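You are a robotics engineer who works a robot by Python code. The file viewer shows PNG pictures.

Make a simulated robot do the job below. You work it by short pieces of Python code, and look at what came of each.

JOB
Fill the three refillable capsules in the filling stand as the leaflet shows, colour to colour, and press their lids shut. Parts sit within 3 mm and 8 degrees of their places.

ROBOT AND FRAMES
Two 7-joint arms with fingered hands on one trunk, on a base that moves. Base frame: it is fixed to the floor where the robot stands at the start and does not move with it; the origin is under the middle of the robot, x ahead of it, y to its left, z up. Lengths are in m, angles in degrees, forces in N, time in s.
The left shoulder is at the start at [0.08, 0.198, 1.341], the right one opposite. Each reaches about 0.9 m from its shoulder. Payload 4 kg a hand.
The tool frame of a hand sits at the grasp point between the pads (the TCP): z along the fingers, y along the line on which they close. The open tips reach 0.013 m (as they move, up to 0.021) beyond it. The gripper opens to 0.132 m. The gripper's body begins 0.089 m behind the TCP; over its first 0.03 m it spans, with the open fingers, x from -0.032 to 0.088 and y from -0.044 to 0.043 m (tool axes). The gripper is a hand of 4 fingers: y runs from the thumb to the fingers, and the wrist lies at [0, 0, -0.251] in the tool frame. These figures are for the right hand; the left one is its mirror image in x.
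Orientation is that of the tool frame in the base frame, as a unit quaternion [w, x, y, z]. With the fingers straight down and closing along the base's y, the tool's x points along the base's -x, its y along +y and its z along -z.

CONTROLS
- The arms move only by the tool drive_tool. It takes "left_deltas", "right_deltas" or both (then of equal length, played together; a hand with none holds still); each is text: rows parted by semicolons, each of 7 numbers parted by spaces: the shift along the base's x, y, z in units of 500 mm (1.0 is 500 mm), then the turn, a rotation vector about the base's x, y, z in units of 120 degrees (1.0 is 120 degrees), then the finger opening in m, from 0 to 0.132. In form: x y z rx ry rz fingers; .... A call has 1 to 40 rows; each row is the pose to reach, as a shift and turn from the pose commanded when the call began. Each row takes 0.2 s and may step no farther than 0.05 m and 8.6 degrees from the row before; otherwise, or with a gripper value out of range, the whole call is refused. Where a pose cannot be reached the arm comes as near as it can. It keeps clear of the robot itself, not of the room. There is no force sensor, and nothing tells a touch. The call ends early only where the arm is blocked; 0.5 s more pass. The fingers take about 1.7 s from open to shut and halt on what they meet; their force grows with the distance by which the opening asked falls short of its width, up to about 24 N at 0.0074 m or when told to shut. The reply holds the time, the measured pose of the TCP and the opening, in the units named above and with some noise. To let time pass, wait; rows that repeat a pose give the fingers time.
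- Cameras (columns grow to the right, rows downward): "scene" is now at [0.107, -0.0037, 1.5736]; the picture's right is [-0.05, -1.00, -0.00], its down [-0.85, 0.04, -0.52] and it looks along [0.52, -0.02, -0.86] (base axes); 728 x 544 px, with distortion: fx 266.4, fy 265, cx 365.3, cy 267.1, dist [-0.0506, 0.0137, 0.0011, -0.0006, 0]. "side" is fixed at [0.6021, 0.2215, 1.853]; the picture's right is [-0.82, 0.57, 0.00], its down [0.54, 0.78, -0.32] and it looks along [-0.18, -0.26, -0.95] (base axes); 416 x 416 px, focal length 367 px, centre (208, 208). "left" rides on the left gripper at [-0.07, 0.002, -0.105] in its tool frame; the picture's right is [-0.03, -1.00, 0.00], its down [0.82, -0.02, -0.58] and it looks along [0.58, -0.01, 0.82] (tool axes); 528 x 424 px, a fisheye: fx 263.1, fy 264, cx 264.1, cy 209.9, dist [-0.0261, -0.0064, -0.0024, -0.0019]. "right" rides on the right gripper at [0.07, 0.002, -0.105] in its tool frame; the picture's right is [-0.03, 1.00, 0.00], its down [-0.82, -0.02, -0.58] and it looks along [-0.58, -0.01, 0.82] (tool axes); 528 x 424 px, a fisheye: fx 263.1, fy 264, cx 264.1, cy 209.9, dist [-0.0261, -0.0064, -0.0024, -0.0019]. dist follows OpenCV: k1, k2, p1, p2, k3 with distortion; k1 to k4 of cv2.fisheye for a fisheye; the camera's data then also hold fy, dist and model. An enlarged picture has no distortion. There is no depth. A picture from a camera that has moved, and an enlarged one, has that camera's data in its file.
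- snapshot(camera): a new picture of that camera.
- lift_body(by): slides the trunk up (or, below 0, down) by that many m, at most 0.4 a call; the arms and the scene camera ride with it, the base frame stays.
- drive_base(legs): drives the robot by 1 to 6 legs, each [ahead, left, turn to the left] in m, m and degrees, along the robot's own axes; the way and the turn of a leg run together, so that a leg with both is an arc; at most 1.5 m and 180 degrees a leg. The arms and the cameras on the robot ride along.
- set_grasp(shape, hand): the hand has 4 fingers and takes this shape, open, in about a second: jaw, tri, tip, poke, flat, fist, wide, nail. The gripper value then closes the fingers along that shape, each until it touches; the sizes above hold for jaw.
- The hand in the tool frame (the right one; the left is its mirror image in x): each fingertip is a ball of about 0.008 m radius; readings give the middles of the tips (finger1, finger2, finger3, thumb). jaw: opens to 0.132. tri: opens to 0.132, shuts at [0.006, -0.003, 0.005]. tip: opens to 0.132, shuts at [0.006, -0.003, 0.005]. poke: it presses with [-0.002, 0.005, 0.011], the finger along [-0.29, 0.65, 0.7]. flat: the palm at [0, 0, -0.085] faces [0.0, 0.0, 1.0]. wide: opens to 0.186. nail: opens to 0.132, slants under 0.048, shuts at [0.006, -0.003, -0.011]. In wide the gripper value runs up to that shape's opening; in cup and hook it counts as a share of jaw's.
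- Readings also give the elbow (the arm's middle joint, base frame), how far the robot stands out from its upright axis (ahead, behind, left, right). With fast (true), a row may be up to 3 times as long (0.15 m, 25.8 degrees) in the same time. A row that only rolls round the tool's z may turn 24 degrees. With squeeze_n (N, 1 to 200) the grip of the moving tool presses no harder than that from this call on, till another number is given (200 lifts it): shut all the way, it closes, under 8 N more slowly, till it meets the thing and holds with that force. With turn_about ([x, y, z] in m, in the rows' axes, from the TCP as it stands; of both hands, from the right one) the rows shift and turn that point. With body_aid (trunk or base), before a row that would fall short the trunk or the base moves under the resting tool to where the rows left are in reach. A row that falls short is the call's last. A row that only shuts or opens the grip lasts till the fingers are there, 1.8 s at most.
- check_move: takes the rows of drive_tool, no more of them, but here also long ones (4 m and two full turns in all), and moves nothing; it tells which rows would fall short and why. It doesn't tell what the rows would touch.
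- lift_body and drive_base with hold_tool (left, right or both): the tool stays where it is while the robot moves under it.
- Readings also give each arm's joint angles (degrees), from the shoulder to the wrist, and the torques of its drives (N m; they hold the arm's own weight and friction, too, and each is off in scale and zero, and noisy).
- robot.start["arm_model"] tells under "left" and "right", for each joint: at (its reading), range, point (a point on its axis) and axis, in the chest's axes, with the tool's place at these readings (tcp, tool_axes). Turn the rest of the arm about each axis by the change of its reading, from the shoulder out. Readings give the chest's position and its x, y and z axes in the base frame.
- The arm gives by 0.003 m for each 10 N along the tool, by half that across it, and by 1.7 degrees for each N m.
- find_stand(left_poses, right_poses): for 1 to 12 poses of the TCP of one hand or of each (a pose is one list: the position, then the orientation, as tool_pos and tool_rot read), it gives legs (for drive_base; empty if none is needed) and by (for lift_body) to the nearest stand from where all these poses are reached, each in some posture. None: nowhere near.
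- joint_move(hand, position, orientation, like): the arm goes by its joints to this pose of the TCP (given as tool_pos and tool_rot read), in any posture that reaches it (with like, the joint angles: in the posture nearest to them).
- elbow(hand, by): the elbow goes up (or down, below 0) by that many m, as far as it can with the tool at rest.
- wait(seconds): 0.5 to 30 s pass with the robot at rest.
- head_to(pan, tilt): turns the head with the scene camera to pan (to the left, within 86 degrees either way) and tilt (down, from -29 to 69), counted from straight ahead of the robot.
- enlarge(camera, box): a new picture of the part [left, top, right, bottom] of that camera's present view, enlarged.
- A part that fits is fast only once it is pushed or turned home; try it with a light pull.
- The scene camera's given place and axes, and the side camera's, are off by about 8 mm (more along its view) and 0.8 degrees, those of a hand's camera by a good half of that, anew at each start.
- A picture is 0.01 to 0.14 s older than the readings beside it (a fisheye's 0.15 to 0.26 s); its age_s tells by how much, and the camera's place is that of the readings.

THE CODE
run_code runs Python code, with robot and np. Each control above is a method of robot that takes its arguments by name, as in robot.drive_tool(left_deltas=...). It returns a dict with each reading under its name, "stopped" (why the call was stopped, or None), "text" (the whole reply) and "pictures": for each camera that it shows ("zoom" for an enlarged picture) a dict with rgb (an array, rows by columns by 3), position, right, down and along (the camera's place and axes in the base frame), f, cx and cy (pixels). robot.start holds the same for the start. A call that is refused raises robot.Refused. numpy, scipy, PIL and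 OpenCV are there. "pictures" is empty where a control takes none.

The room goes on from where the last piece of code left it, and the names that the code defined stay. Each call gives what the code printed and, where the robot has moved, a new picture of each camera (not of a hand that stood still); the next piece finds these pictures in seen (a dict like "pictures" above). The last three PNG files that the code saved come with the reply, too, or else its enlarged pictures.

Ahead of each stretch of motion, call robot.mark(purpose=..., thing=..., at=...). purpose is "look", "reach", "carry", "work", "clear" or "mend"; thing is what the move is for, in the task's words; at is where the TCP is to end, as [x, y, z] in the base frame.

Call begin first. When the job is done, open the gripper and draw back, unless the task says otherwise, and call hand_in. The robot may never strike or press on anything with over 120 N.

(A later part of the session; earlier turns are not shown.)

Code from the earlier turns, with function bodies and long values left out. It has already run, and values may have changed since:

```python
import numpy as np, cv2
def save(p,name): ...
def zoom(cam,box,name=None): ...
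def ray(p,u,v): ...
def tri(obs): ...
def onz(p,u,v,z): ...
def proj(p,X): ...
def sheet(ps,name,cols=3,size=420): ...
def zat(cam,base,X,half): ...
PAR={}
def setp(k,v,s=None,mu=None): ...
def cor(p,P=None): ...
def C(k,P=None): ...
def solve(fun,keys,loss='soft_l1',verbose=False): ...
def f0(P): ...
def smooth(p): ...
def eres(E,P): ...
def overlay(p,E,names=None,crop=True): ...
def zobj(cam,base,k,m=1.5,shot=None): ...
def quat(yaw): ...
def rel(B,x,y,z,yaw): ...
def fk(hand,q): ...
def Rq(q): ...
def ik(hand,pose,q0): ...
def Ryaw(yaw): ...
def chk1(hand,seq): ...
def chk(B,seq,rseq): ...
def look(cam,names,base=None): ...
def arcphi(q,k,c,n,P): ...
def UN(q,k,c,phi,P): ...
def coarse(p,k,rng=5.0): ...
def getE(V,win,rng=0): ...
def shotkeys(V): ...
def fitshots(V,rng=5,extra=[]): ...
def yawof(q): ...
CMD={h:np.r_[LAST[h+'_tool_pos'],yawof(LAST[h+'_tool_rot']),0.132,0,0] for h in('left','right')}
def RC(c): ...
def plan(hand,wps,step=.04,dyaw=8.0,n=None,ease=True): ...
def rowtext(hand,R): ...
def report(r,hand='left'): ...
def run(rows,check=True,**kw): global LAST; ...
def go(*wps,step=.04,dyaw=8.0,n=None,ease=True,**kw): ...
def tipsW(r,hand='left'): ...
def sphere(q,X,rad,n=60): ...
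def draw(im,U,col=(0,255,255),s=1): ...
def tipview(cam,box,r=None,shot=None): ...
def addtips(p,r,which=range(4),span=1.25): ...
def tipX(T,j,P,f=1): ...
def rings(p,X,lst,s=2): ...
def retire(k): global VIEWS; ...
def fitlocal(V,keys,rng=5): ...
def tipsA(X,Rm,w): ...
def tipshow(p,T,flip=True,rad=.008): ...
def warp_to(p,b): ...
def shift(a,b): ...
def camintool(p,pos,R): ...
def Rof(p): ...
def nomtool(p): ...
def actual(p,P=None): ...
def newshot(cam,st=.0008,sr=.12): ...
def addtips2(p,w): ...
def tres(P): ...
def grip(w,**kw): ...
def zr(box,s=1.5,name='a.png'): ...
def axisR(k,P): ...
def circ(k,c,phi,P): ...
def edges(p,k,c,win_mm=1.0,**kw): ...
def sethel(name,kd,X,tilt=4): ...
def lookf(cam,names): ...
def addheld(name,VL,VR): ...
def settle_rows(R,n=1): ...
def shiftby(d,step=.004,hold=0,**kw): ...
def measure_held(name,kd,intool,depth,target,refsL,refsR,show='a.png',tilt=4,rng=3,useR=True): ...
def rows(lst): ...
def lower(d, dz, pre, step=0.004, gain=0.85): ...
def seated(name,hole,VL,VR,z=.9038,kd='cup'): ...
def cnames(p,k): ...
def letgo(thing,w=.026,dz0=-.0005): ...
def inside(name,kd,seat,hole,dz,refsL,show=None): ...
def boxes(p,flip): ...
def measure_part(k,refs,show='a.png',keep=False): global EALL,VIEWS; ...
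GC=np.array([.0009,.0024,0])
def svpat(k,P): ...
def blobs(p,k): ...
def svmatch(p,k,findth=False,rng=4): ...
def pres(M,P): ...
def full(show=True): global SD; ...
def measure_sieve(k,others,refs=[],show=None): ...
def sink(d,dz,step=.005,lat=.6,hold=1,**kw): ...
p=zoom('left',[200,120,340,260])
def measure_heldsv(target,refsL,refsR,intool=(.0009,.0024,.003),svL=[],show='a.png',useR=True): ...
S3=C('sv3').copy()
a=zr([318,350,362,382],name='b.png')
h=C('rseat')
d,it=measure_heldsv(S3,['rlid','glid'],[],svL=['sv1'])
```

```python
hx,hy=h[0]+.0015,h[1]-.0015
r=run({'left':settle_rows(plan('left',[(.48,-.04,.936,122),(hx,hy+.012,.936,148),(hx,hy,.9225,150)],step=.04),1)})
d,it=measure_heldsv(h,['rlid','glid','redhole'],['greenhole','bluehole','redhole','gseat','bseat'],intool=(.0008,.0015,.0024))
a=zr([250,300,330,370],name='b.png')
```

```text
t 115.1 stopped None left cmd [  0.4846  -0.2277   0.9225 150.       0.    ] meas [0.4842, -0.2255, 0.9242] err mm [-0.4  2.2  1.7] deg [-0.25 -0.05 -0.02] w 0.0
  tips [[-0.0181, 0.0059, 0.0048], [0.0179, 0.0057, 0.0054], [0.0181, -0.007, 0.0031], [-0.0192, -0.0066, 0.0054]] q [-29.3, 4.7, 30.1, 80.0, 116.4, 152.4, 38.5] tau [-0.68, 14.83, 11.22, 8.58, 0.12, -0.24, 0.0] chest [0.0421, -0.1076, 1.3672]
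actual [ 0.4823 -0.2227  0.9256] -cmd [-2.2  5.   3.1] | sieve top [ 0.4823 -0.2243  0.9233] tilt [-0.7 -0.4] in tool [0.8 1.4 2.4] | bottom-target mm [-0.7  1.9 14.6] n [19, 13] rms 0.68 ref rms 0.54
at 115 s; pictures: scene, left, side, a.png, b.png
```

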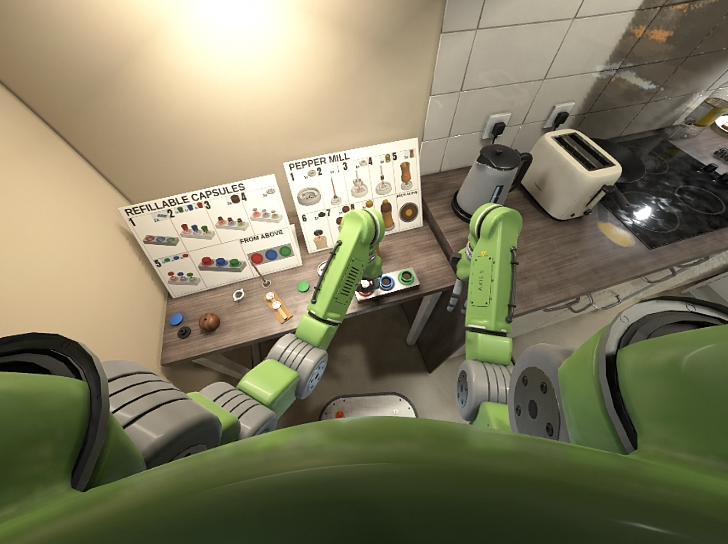

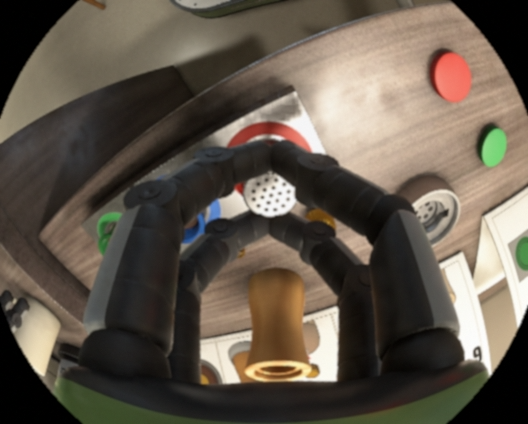

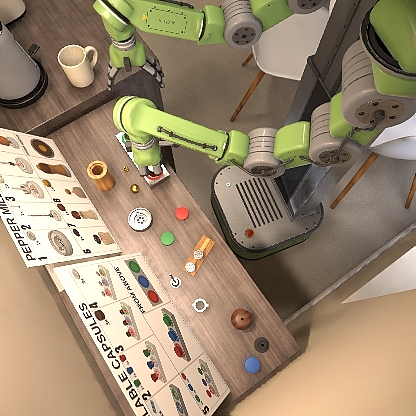

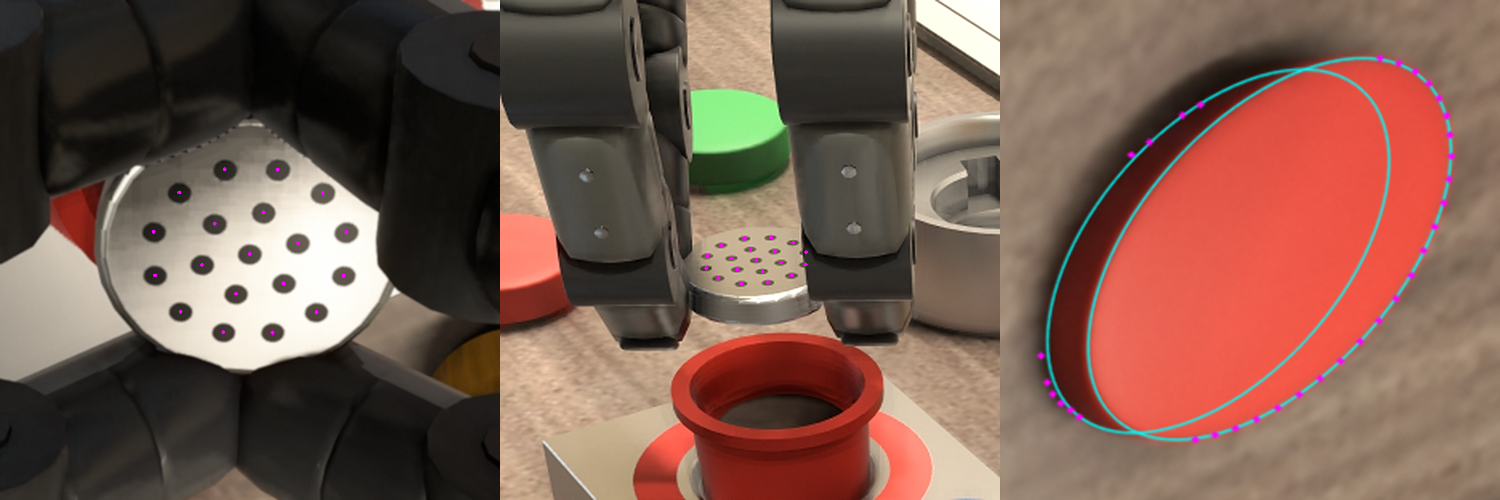

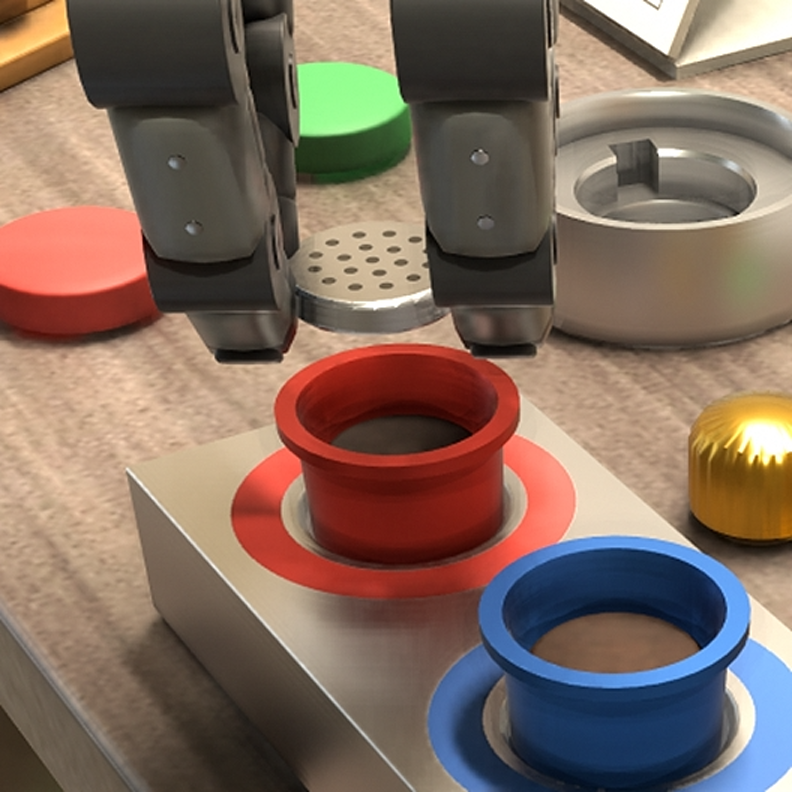

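```python
def reseat(seat):
    V=lookf('right',['greenhole','bluehole','redhole',seat]); fitlocal(V[:3],shotkeys(V),4); old=C(seat).copy(); E=fitlocal(V[3:],[seat+'.x',seat+'.y'],1)
    print(seat,'moved',np.round((C(seat)-old)*1000,1),[len(e['phi']) for e in E]); return C(seat)
h=reseat('rseat'); d=C('helds')-h
def lower(d,dz,pre,step=.003,gain=.85,hold=0):
    c=CMD['left']; x,y=c[0]-d[0]*gain,c[1]-d[1]*gain
    return run({'left':settle_rows(plan('left',[(x,y,c[2]-pre),(x,y,c[2]-dz)],step=step),hold)})
r=lower(d,.0056,.002,step=.002,gain=.85,hold=1)
d,it=measure_heldsv(h,['rlid','glid','redhole'],['greenhole','bluehole','redhole','gseat','bseat'],intool=(.0008,.0015,.0024),show=None)
a=zr([250,300,330,370],name='b.png')
```

```text
rseat moved [-0.1 -0.1  0. ] [44, 47]
t 116.3 stopped None left cmd [  0.4851  -0.2294   0.9169 150.       0.    ] meas [0.4857, -0.2287, 0.9186] err mm [0.6 0.7 1.7] deg [-0.33  0.09 -0.02] w 0.0
  tips [[-0.0181, 0.0059, 0.0048], [0.0179, 0.0057, 0.0054], [0.0181, -0.007, 0.0031], [-0.0192, -0.0066, 0.0054]] q [-29.5, 5.9, 28.0, 80.1, 118.2, 150.3, 40.5] tau [-1.28, 14.98, 11.53, 8.47, 0.1, -0.23, 0.05] chest [0.0423, -0.1078, 1.3672]
actual [ 0.4838 -0.2258  0.9205] -cmd [-1.4  3.6  3.6] | sieve top [ 0.4837 -0.2274  0.9184] tilt [-0.7 -0.2] in tool [0.7 1.4 2.2] | bottom-target mm [ 0.8 -1.2  9.7] n [19, 14] rms 0.3 ref rms 0.64
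at 116 s; pictures: scene, left, side, b.png
```

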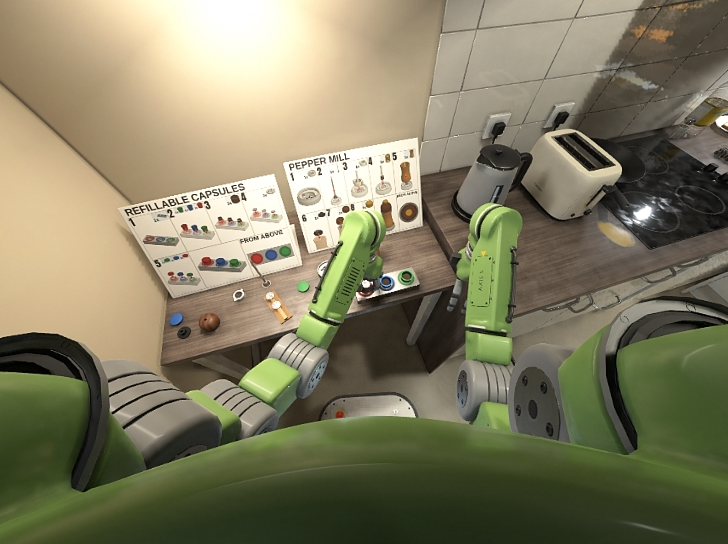

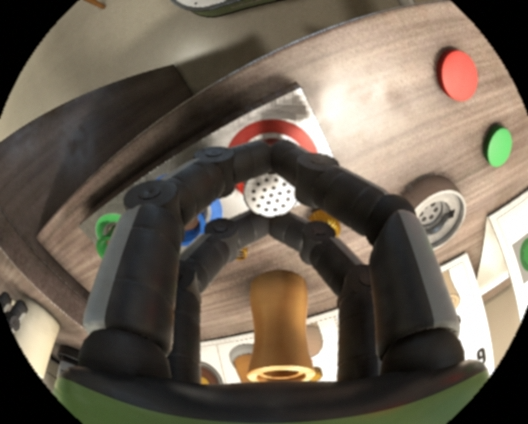

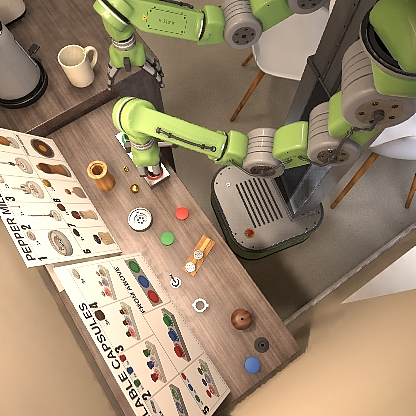

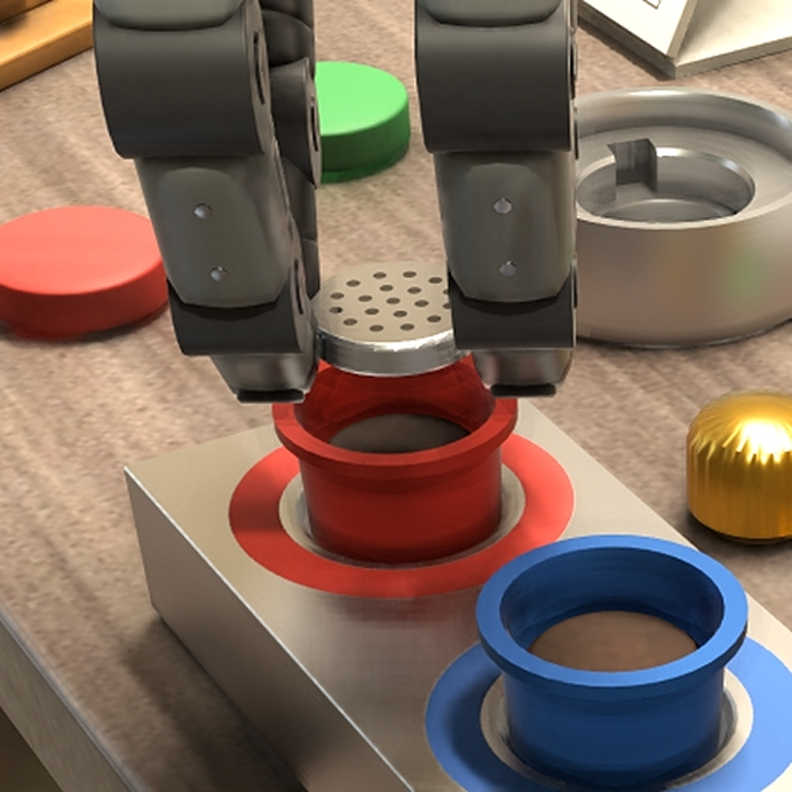

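```python
r=run({'left':rows([(-.0003,.0008,-.0006,0),(-.0003,.0008,-.0012,0),(-.0003,.0008,-.0012,0)])},check=False)
d,it=measure_heldsv(h,['rlid','glid','redhole'],['greenhole','bluehole','redhole','gseat','bseat'],intool=(.0008,.0015,.0024),show=None)
a=zr([250,300,330,370],name='b.png')
```

```text
t 117.0 stopped None left cmd [  0.4848  -0.2286   0.9157 150.       0.    ] meas [0.4843, -0.2275, 0.9175] err mm [-0.5  1.1  1.8] deg [-0.25 -0.05 -0.02] w 0.0
  tips [[-0.0181, 0.0059, 0.0048], [0.0179, 0.0057, 0.0054], [0.0181, -0.007, 0.0031], [-0.0192, -0.0066, 0.0054]] q [-29.5, 5.8, 27.8, 80.2, 118.3, 150.1, 40.6] tau [-0.7, 15.06, 11.51, 7.67, 0.14, -0.23, 0.0] chest [0.0422, -0.1077, 1.3672]
actual [ 0.4832 -0.225   0.919 ] -cmd [-1.7  3.6  3.3] | sieve top [ 0.4832 -0.2266  0.9165] tilt [-0.8 -0.3] in tool [0.8 1.4 2.4] | bottom-target mm [ 0.2 -0.5  7.9] n [19, 13] rms 0.45 ref rms 0.57
at 117 s; pictures: scene, side, b.png
```

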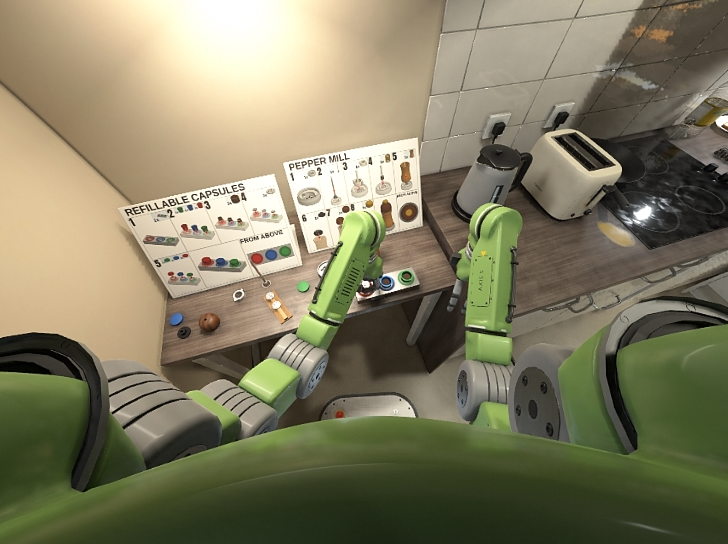

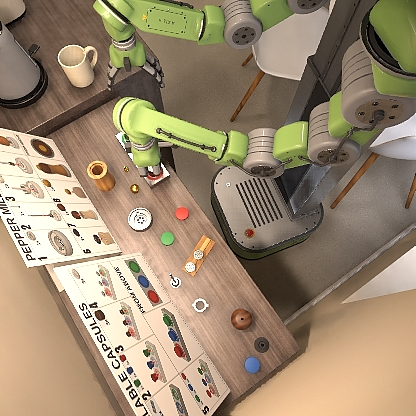

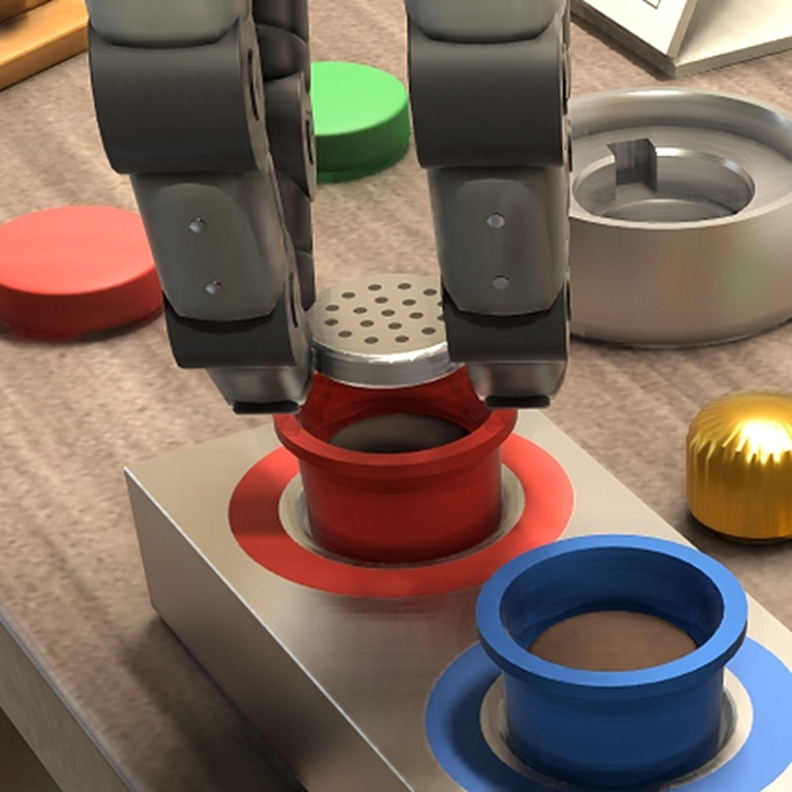

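```python
def dropsv():
    c=CMD['left']; robot.mark(purpose='clear',thing='sieve',at=[float(c[0]),float(c[1]),float(c[2]+.012)])
    return run({'left':rows([(0,0,0,.021),(0,0,0,.021),(0,0,.004,.021),(0,0,.012,.021)])},check=False,squeeze_n=8)
r=dropsv()
p=zoom('left',[215,115,325,225]); sheet([p,zr([250,300,330,370],name=None)],'b.png',2,700)
d,it=measure_heldsv(h,['rseat','rlid','glid','redhole'],['greenhole','bluehole','redhole','gseat','bseat'],intool=(.0008,.002,.030),show=None)
```

```text
t 118.8 stopped None left cmd [  0.4848  -0.2286   0.9277 150.       0.021 ] meas [0.4841, -0.2277, 0.929] err mm [-0.7  0.9  1.3] deg [-0.25 -0.05 -0.02] w 0.0188
  tips [[-0.0173, 0.0177, 0.0064], [0.0185, 0.0182, 0.0055], [0.0177, -0.0181, 0.0046], [-0.0192, -0.0172, 0.0063]] q [-29.5, 4.8, 30.9, 79.5, 115.5, 153.4, 37.8] tau [-1.46, 15.11, 11.24, 7.96, 0.02, -0.11, -0.04] chest [0.0421, -0.1077, 1.3672]
actual [ 0.4832 -0.2243  0.9261] -cmd [-1.6  4.3 -1.6] | sieve top [ 0.4825 -0.2257  0.9003] tilt [ 0.1 -0.1] in tool [ 0.   1.4 25.8] | bottom-target mm [-0.5  0.6 -8.4] n [19, 15] rms 0.33 ref rms 0.72
at 119 s; pictures: scene, left, side, b.png
```

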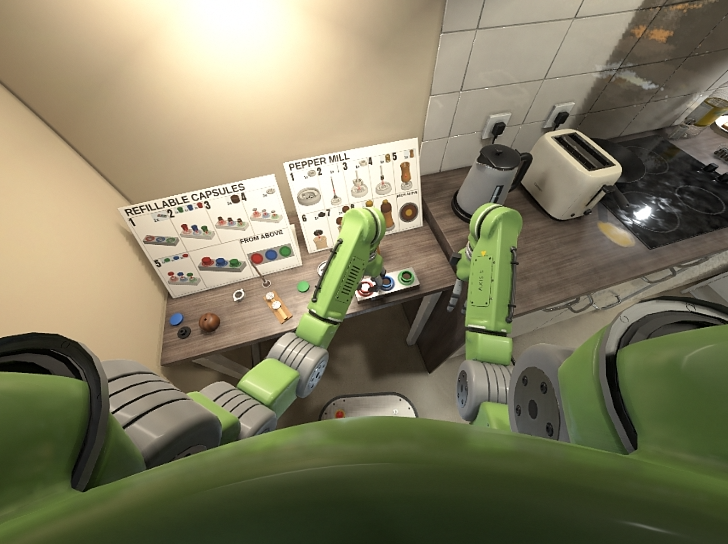

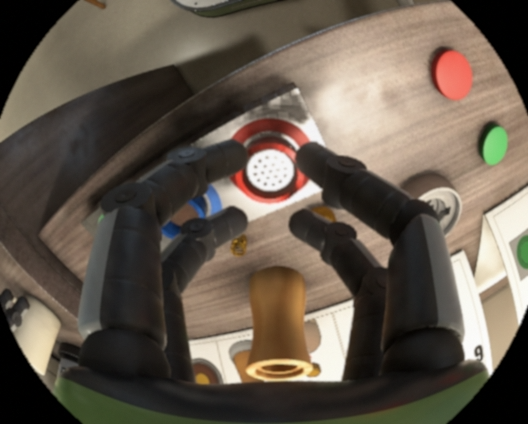

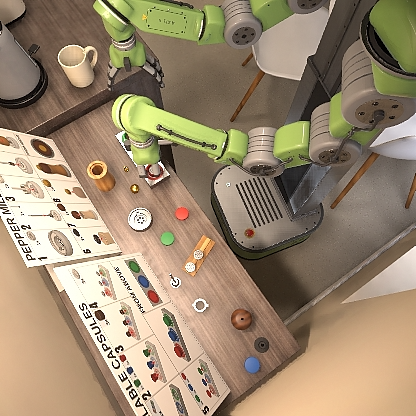

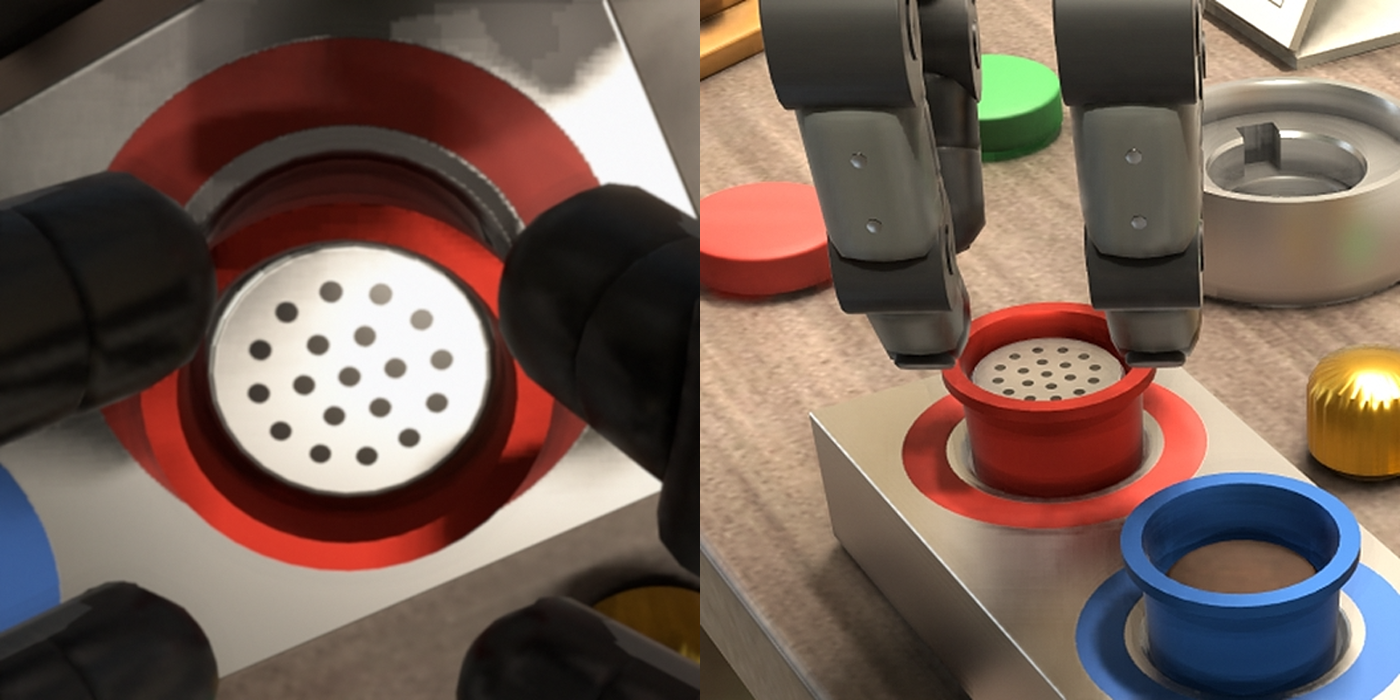

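```python
b=C('sv2'); robot.mark(purpose='reach',thing='sieve',at=[float(b[0]),float(b[1]),.884])
r=run({'left':settle_rows(plan('left',[(.488,-.19,.94,145),(.503,-.06,.938,124),(b[0],b[1]-.016,.925,114),(b[0]+.001,b[1]-.002,.906,113)],step=.04),1)})
d,V=measure_sieve('sv2',['sv1'],['rlid','glid'])
r=sink(d,d[2]+.0038,step=.0045,lat=.6)
d,V=measure_sieve('sv2',[],['rlid','glid'])
a=zr([310,350,354,382],name=None); p=zoom('left',[200,120,340,260]); sheet([a,p],'a.png',2,760)
```

```text
t 121.2 stopped None left cmd [  0.5138   0.0452   0.906  113.       0.021 ] meas [0.5128, 0.0466, 0.9084] err mm [-1.   1.4  2.4] deg [0.22 0.13 0.26] w 0.0188
  tips [[-0.0173, 0.0177, 0.0064], [0.0185, 0.0182, 0.0055], [0.0177, -0.0181, 0.0046], [-0.0192, -0.0172, 0.0063]] q [9.4, -22.3, 52.3, 81.1, 122.6, 144.4, -30.3] tau [-1.44, 8.98, 11.07, 8.58, -0.02, -0.26, 0.06] chest [0.0431, -0.1067, 1.3671]
actual [0.5145 0.0484 0.9086] -cmd [0.7 3.2 2.6] axis [-0.0026 -0.0014 -1.    ] | sieve top - grasp centre mm [  0.1   0.5 -28.1] n [17] rms 0.27
t 122.8 stopped None left cmd [  0.5138   0.0455   0.8817 113.       0.021 ] meas [0.5137, 0.0459, 0.8824] err mm [-0.1  0.4  0.7] deg [0.22 0.13 0.26] w 0.0188
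  tips [[-0.0173, 0.0177, 0.0064], [0.0185, 0.0182, 0.0055], [0.0177, -0.0181, 0.0046], [-0.0192, -0.0172, 0.0063]] q [9.5, -20.3, 46.6, 81.9, 127.0, 138.5, -26.0] tau [-1.05, 9.92, 10.99, 8.34, 0.07, -0.27, 0.02] chest [0.0431, -0.1065, 1.3671]
actual [0.5144 0.049  0.8853] -cmd [0.6 3.5 3.6] axis [-0.0015  0.0017 -1.    ] | sieve top - grasp centre mm [ 0.2 -0.1 -4.8] n [19] rms 0.26
at 123 s; pictures: scene, left, side, a.png
```

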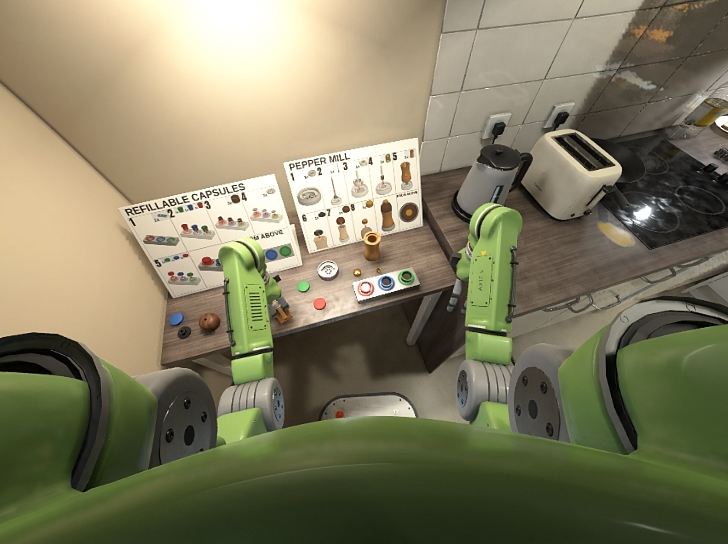

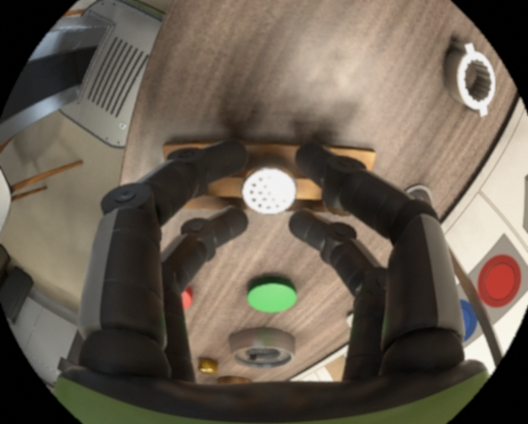

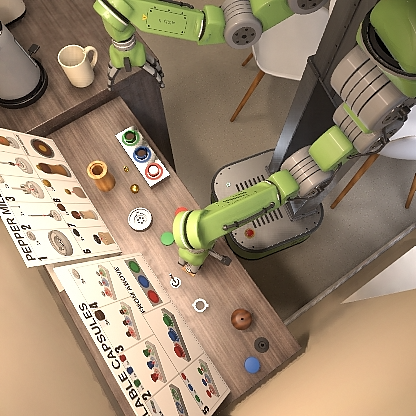

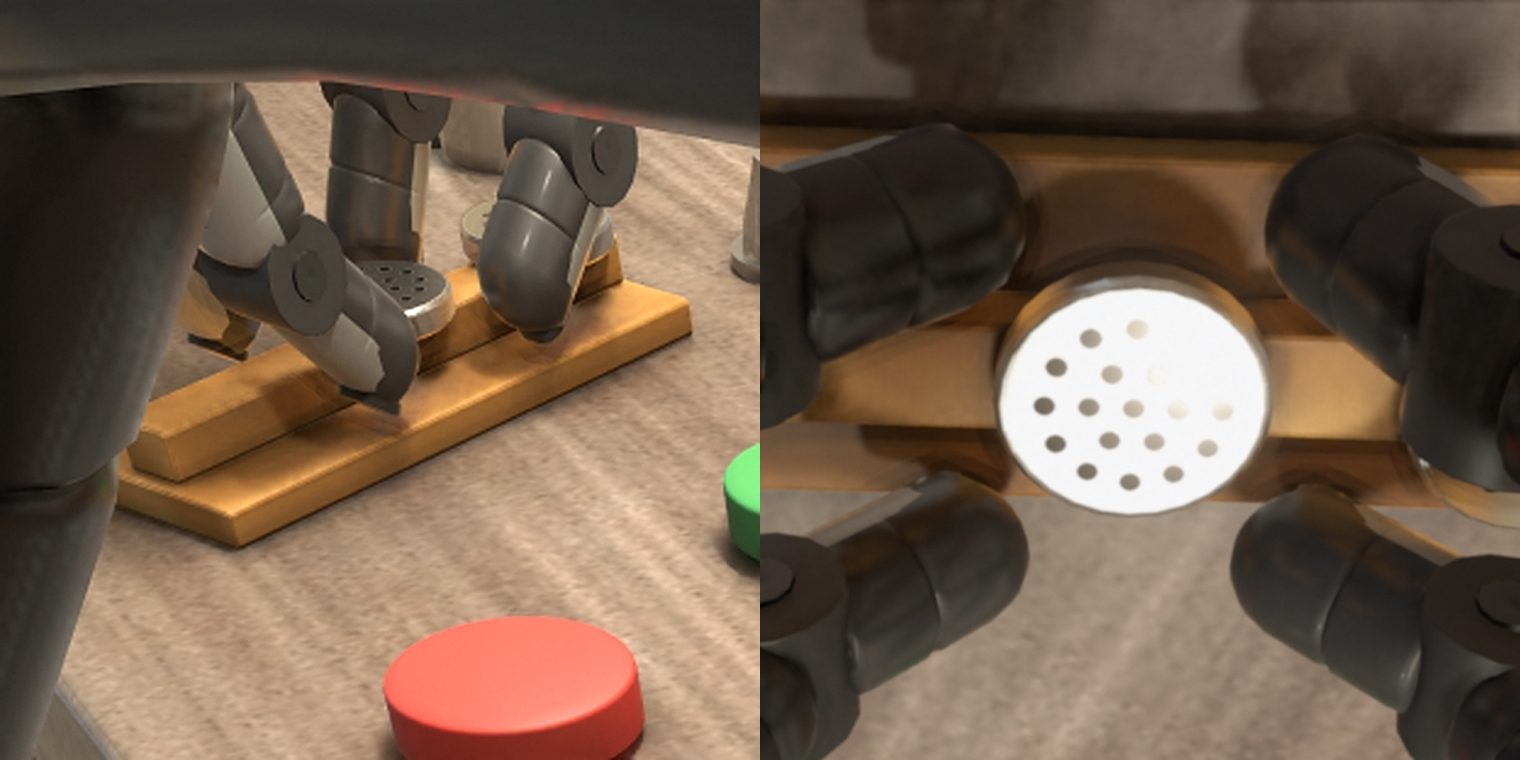

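```python
b=dict(seen['left'],cam='left',shot=V[0][0]['shot']); X,Rm=actual(b); q=cor(b)
for u,v,x in((100,200,-.0265),(437,215,-.0265),(78,300,-.018),(463,300,-.018),(82,345,-.02),(462,350,-.02),(169,158,-.0265),(367,166,-.0265)):
    o,dd=ray(q,u,v); o=Rm.T@(o-X)-GC; dd=Rm.T@dd; print((u,v),np.round((o+dd*(x-o[0])/dd[0])*1000,1),end=' ')
r=run({'left':rows([(0,0,-.0015,.021),(0,0,-.0015,.017),(0,0,-.0015,0)])},check=False,squeeze_n=6)
S2=C('sv2').copy(); d,it=measure_heldsv(S2,['glid'],[],show='a.png')
```

```text
(100, 200) [-26.5  55.1 -43.5] (437, 215) [-26.5 -51.8 -47.3] (78, 300) [-18.   49.1 -75.7] (463, 300) [-18.  -51.5 -74.6] (82, 345) [-20.   40.6 -88.1] (462, 350) [-20.  -41.8 -89.6] (169, 158) [-26.5  40.  -13.4] (367, 166) [-26.5 -36.8 -15.9] t 124.5 stopped None left cmd [  0.5138   0.0455   0.8802 113.       0.    ] meas [0.5134, 0.0465, 0.8811] err mm [-0.4  1.   0.9] deg [0.22 0.13 0.26] w 0.0
  tips [[-0.0188, 0.0059, 0.0053], [0.0177, 0.0043, 0.0049], [0.0176, -0.007, 0.0051], [-0.0184, -0.0054, 0.0057]] q [9.5, -20.2, 46.2, 81.9, 127.3, 138.1, -25.7] tau [-1.0, 9.76, 10.63, 8.42, 0.06, -0.24, 0.03] chest [0.0431, -0.1066, 1.3671]
actual [0.5144 0.0483 0.8825] -cmd [0.6 2.8 2.4] | sieve top [0.513  0.0468 0.8803] tilt [ 0.1 -0.3] in tool [0.8 1.9 2.2] | bottom-target mm [ 0.3 -0.4 -5.2] n [18] rms 0.39 ref rms 0.15
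at 125 s; pictures: scene, left, side, a.png
```

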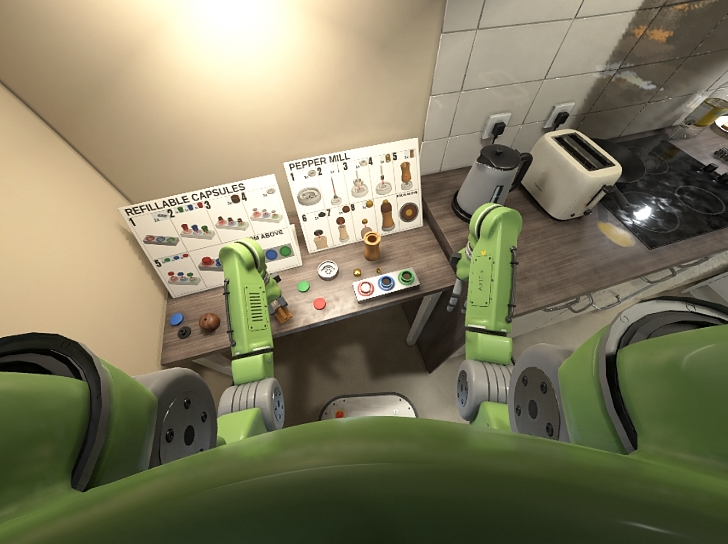

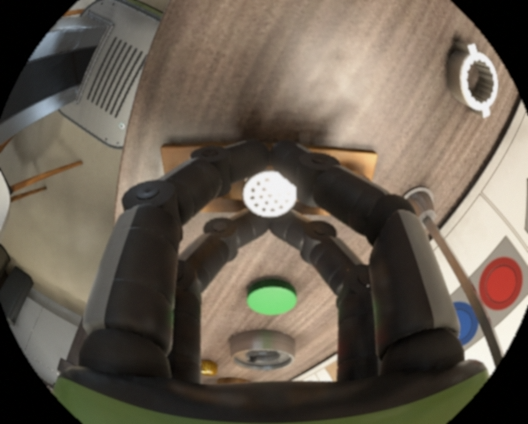

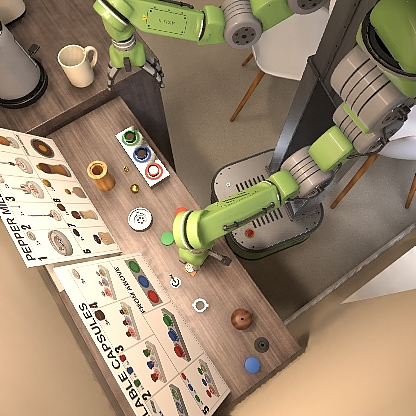

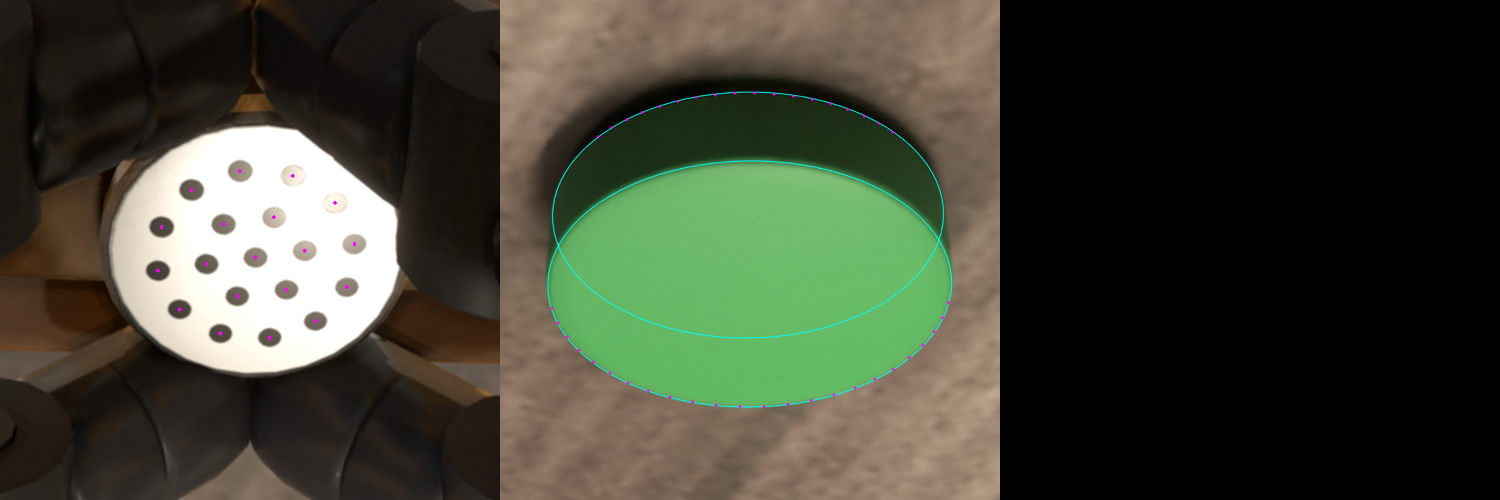

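```python
def lift_carry(pre,wps,step=.04,hold=2,**kw):
    R1=rows(pre); c0=CMD['left'].copy(); CMD['left']=R1[-1].copy(); R2=plan('left',wps,step=step); CMD['left']=c0
    return run({'left':settle_rows(np.vstack([R1,R2]),hold)},**kw)
h=reseat('bseat'); hx,hy=h[0]+.0022,h[1]-.0022; c=CMD['left']
robot.mark(purpose='carry',thing='sieve',at=[float(h[0]),float(h[1]),.92])
r=lift_carry([(0,0,.002,0),(0,0,.006,0)],[(c[0]-.002,c[1]-.004,.905,113),(.50,-.04,.938,124),(hx,hy+.012,.938,151),(hx,hy,.9215,153)])
d,it=measure_heldsv(h,['rseat','redhole','bluehole'],['greenhole','bluehole','gseat'],intool=(.0008,.0015,.002))
```

```text
bseat moved [-0.1  0.   0. ] [45, 48]
t 128.3 stopped None left cmd [  0.4846  -0.2936   0.9215 153.       0.    ] meas [0.4837, -0.2913, 0.9231] err mm [-0.9  2.3  1.6] deg [-0.05 -0.22  0.07] w 0.0
  tips [[-0.0188, 0.0059, 0.0053], [0.0177, 0.0043, 0.0049], [0.0176, -0.007, 0.0051], [-0.0187, -0.0066, 0.0046]] q [-35.3, 18.3, 18.5, 75.4, 121.2, 146.2, 52.7] tau [-0.71, 16.82, 12.03, 8.43, 0.11, -0.11, 0.0] chest [0.0431, -0.1074, 1.3664]
actual [ 0.4818 -0.2899  0.9237] -cmd [-2.7  3.6  2.2] | sieve top [ 0.482  -0.2909  0.9225] tilt [-0.6  0. ] in tool [0.6 0.8 1.2] | bottom-target mm [-0.3  0.4 13.8] n [19, 17] rms 0.58 ref rms 0.61
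at 128 s; pictures: scene, left, side, a.png
```

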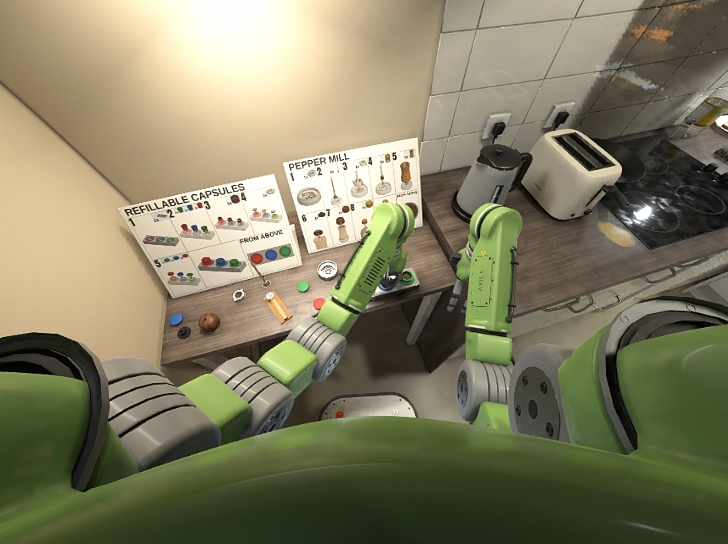

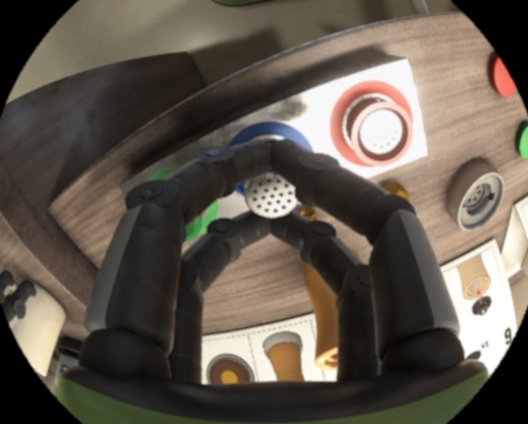

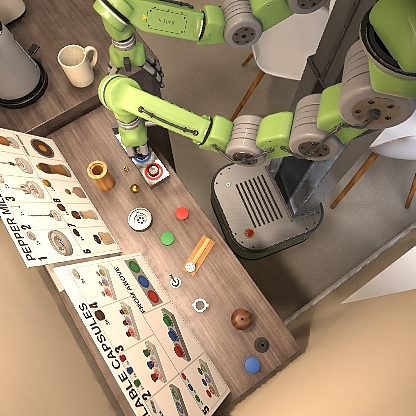

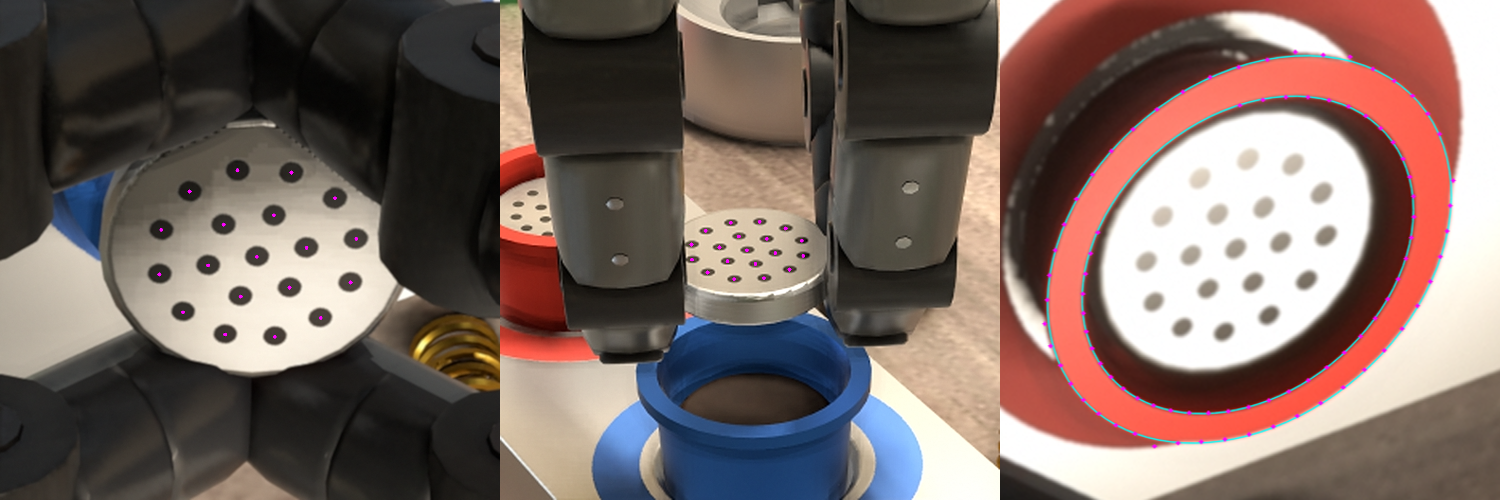

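```python
r=lower([0,0],.0046,.002,step=.002,hold=1)
d,it=measure_heldsv(h,['rseat','redhole','bluehole'],['greenhole','bluehole','gseat'],intool=it,show=None)
def dropsv():
    c=CMD['left']; robot.mark(purpose='clear',thing='sieve',at=[float(c[0]),float(c[1]),float(c[2]+.012)])
    return run({'left':rows([(0,0,0,.021),(0,0,0,.021),(0,0,.004,.021),(0,0,.009,.021),(0,0,.012,.021)])},check=False,squeeze_n=8)
if np.hypot(*d[:2])<.001:
    r=dropsv()
    d,it=measure_heldsv(h,['bseat','rseat','redhole','bluehole'],['greenhole','bluehole','gseat'],intool=(.0008,.002,.028))
else: a=zr([225,275,310,350],name='a.png')
```

```text
t 129.4 stopped None left cmd [  0.4846  -0.2936   0.9169 153.       0.    ] meas [0.4842, -0.2914, 0.918] err mm [-0.4  2.2  1.1] deg [-0.03 -0.11  0.07] w 0.0
  tips [[-0.0188, 0.0059, 0.0053], [0.0177, 0.0043, 0.0049], [0.0176, -0.007, 0.0051], [-0.0187, -0.0066, 0.0046]] q [-35.3, 18.6, 17.4, 75.4, 122.4, 144.6, 54.1] tau [-1.22, 16.9, 12.07, 8.21, 0.09, -0.13, -0.03] chest [0.0432, -0.1075, 1.3664]
actual [ 0.4823 -0.2892  0.9192] -cmd [-2.2  4.4  2.3] | sieve top [ 0.4824 -0.2901  0.9182] tilt [-0.8  0. ] in tool [0.5 0.8 1. ] | bottom-target mm [0.1 1.2 9.5] n [19, 17] rms 1.37 ref rms 0.59
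at 129 s; pictures: scene, left, side, a.png
```

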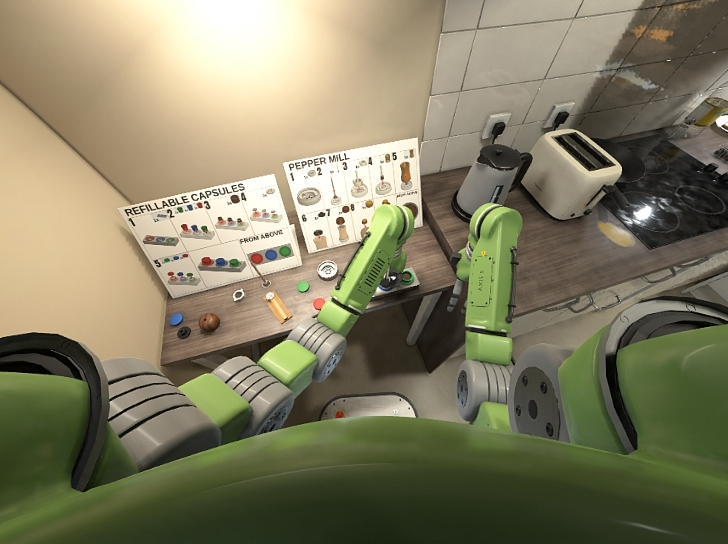

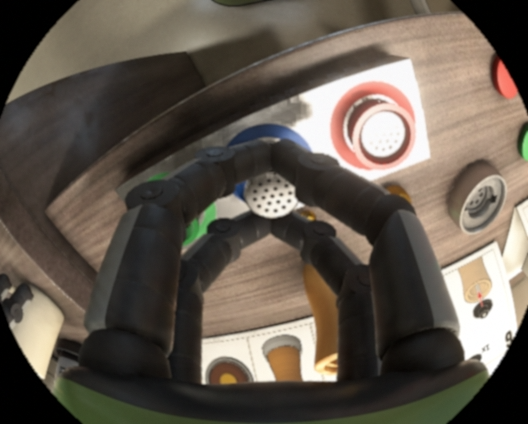

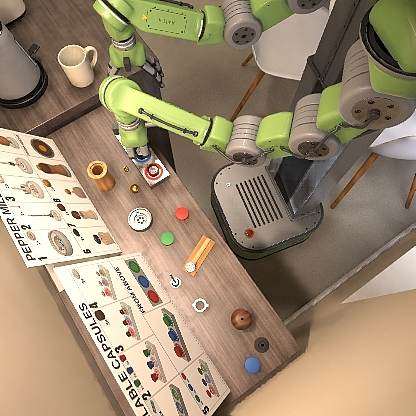

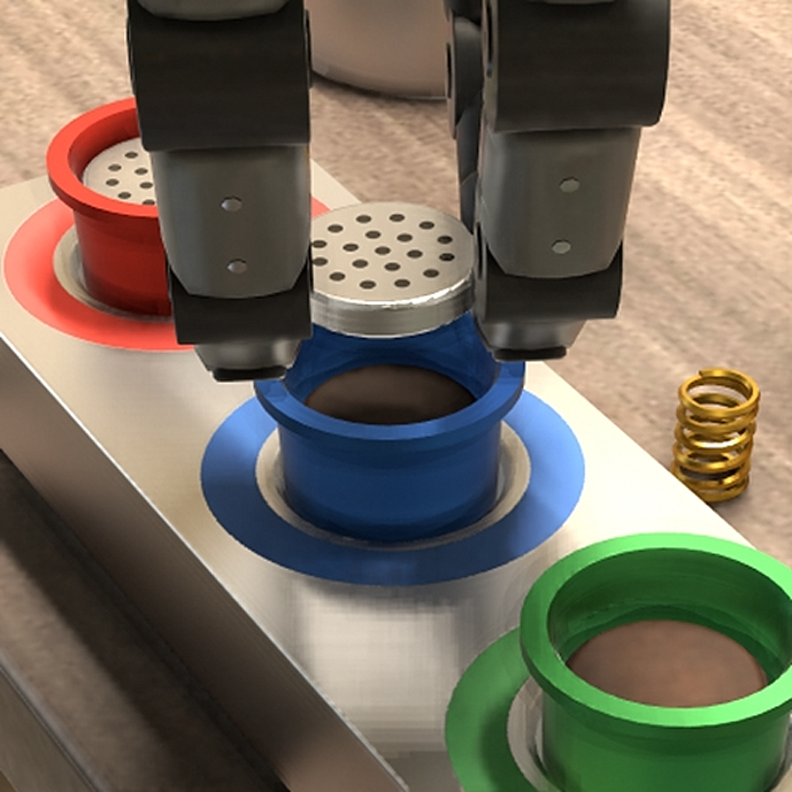

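```python
r=dropsv()
d,it=measure_heldsv(h,['bseat','rseat','redhole','bluehole'],['greenhole','bluehole','gseat'],intool=(.0008,.002,.028))
```

```text
t 131.4 stopped None left cmd [  0.4846  -0.2936   0.9289 153.       0.021 ] meas [0.4838, -0.2914, 0.9303] err mm [-0.8  2.2  1.4] deg [-0.05 -0.22  0.18] w 0.0218
  tips [[-0.018, 0.0195, 0.0048], [0.0179, 0.0193, 0.0049], [0.0183, -0.0177, 0.005], [-0.0185, -0.0194, 0.0049]] q [-35.3, 18.1, 19.8, 75.1, 119.6, 148.2, 51.2] tau [-0.85, 16.84, 11.72, 8.06, 0.02, -0.14, -0.07] chest [0.0432, -0.1076, 1.3664]
actual [ 0.4827 -0.2895  0.9286] -cmd [-1.8  4.  -0.3] | sieve top [ 0.4816 -0.2916  0.9003] tilt [0.2 0.1] in tool [-0.2  2.3 28.3] | bottom-target mm [-0.7 -0.2 -8.4] n [19, 19] rms 0.77 ref rms 0.96
at 131 s; pictures: scene, left, side, a.png
```

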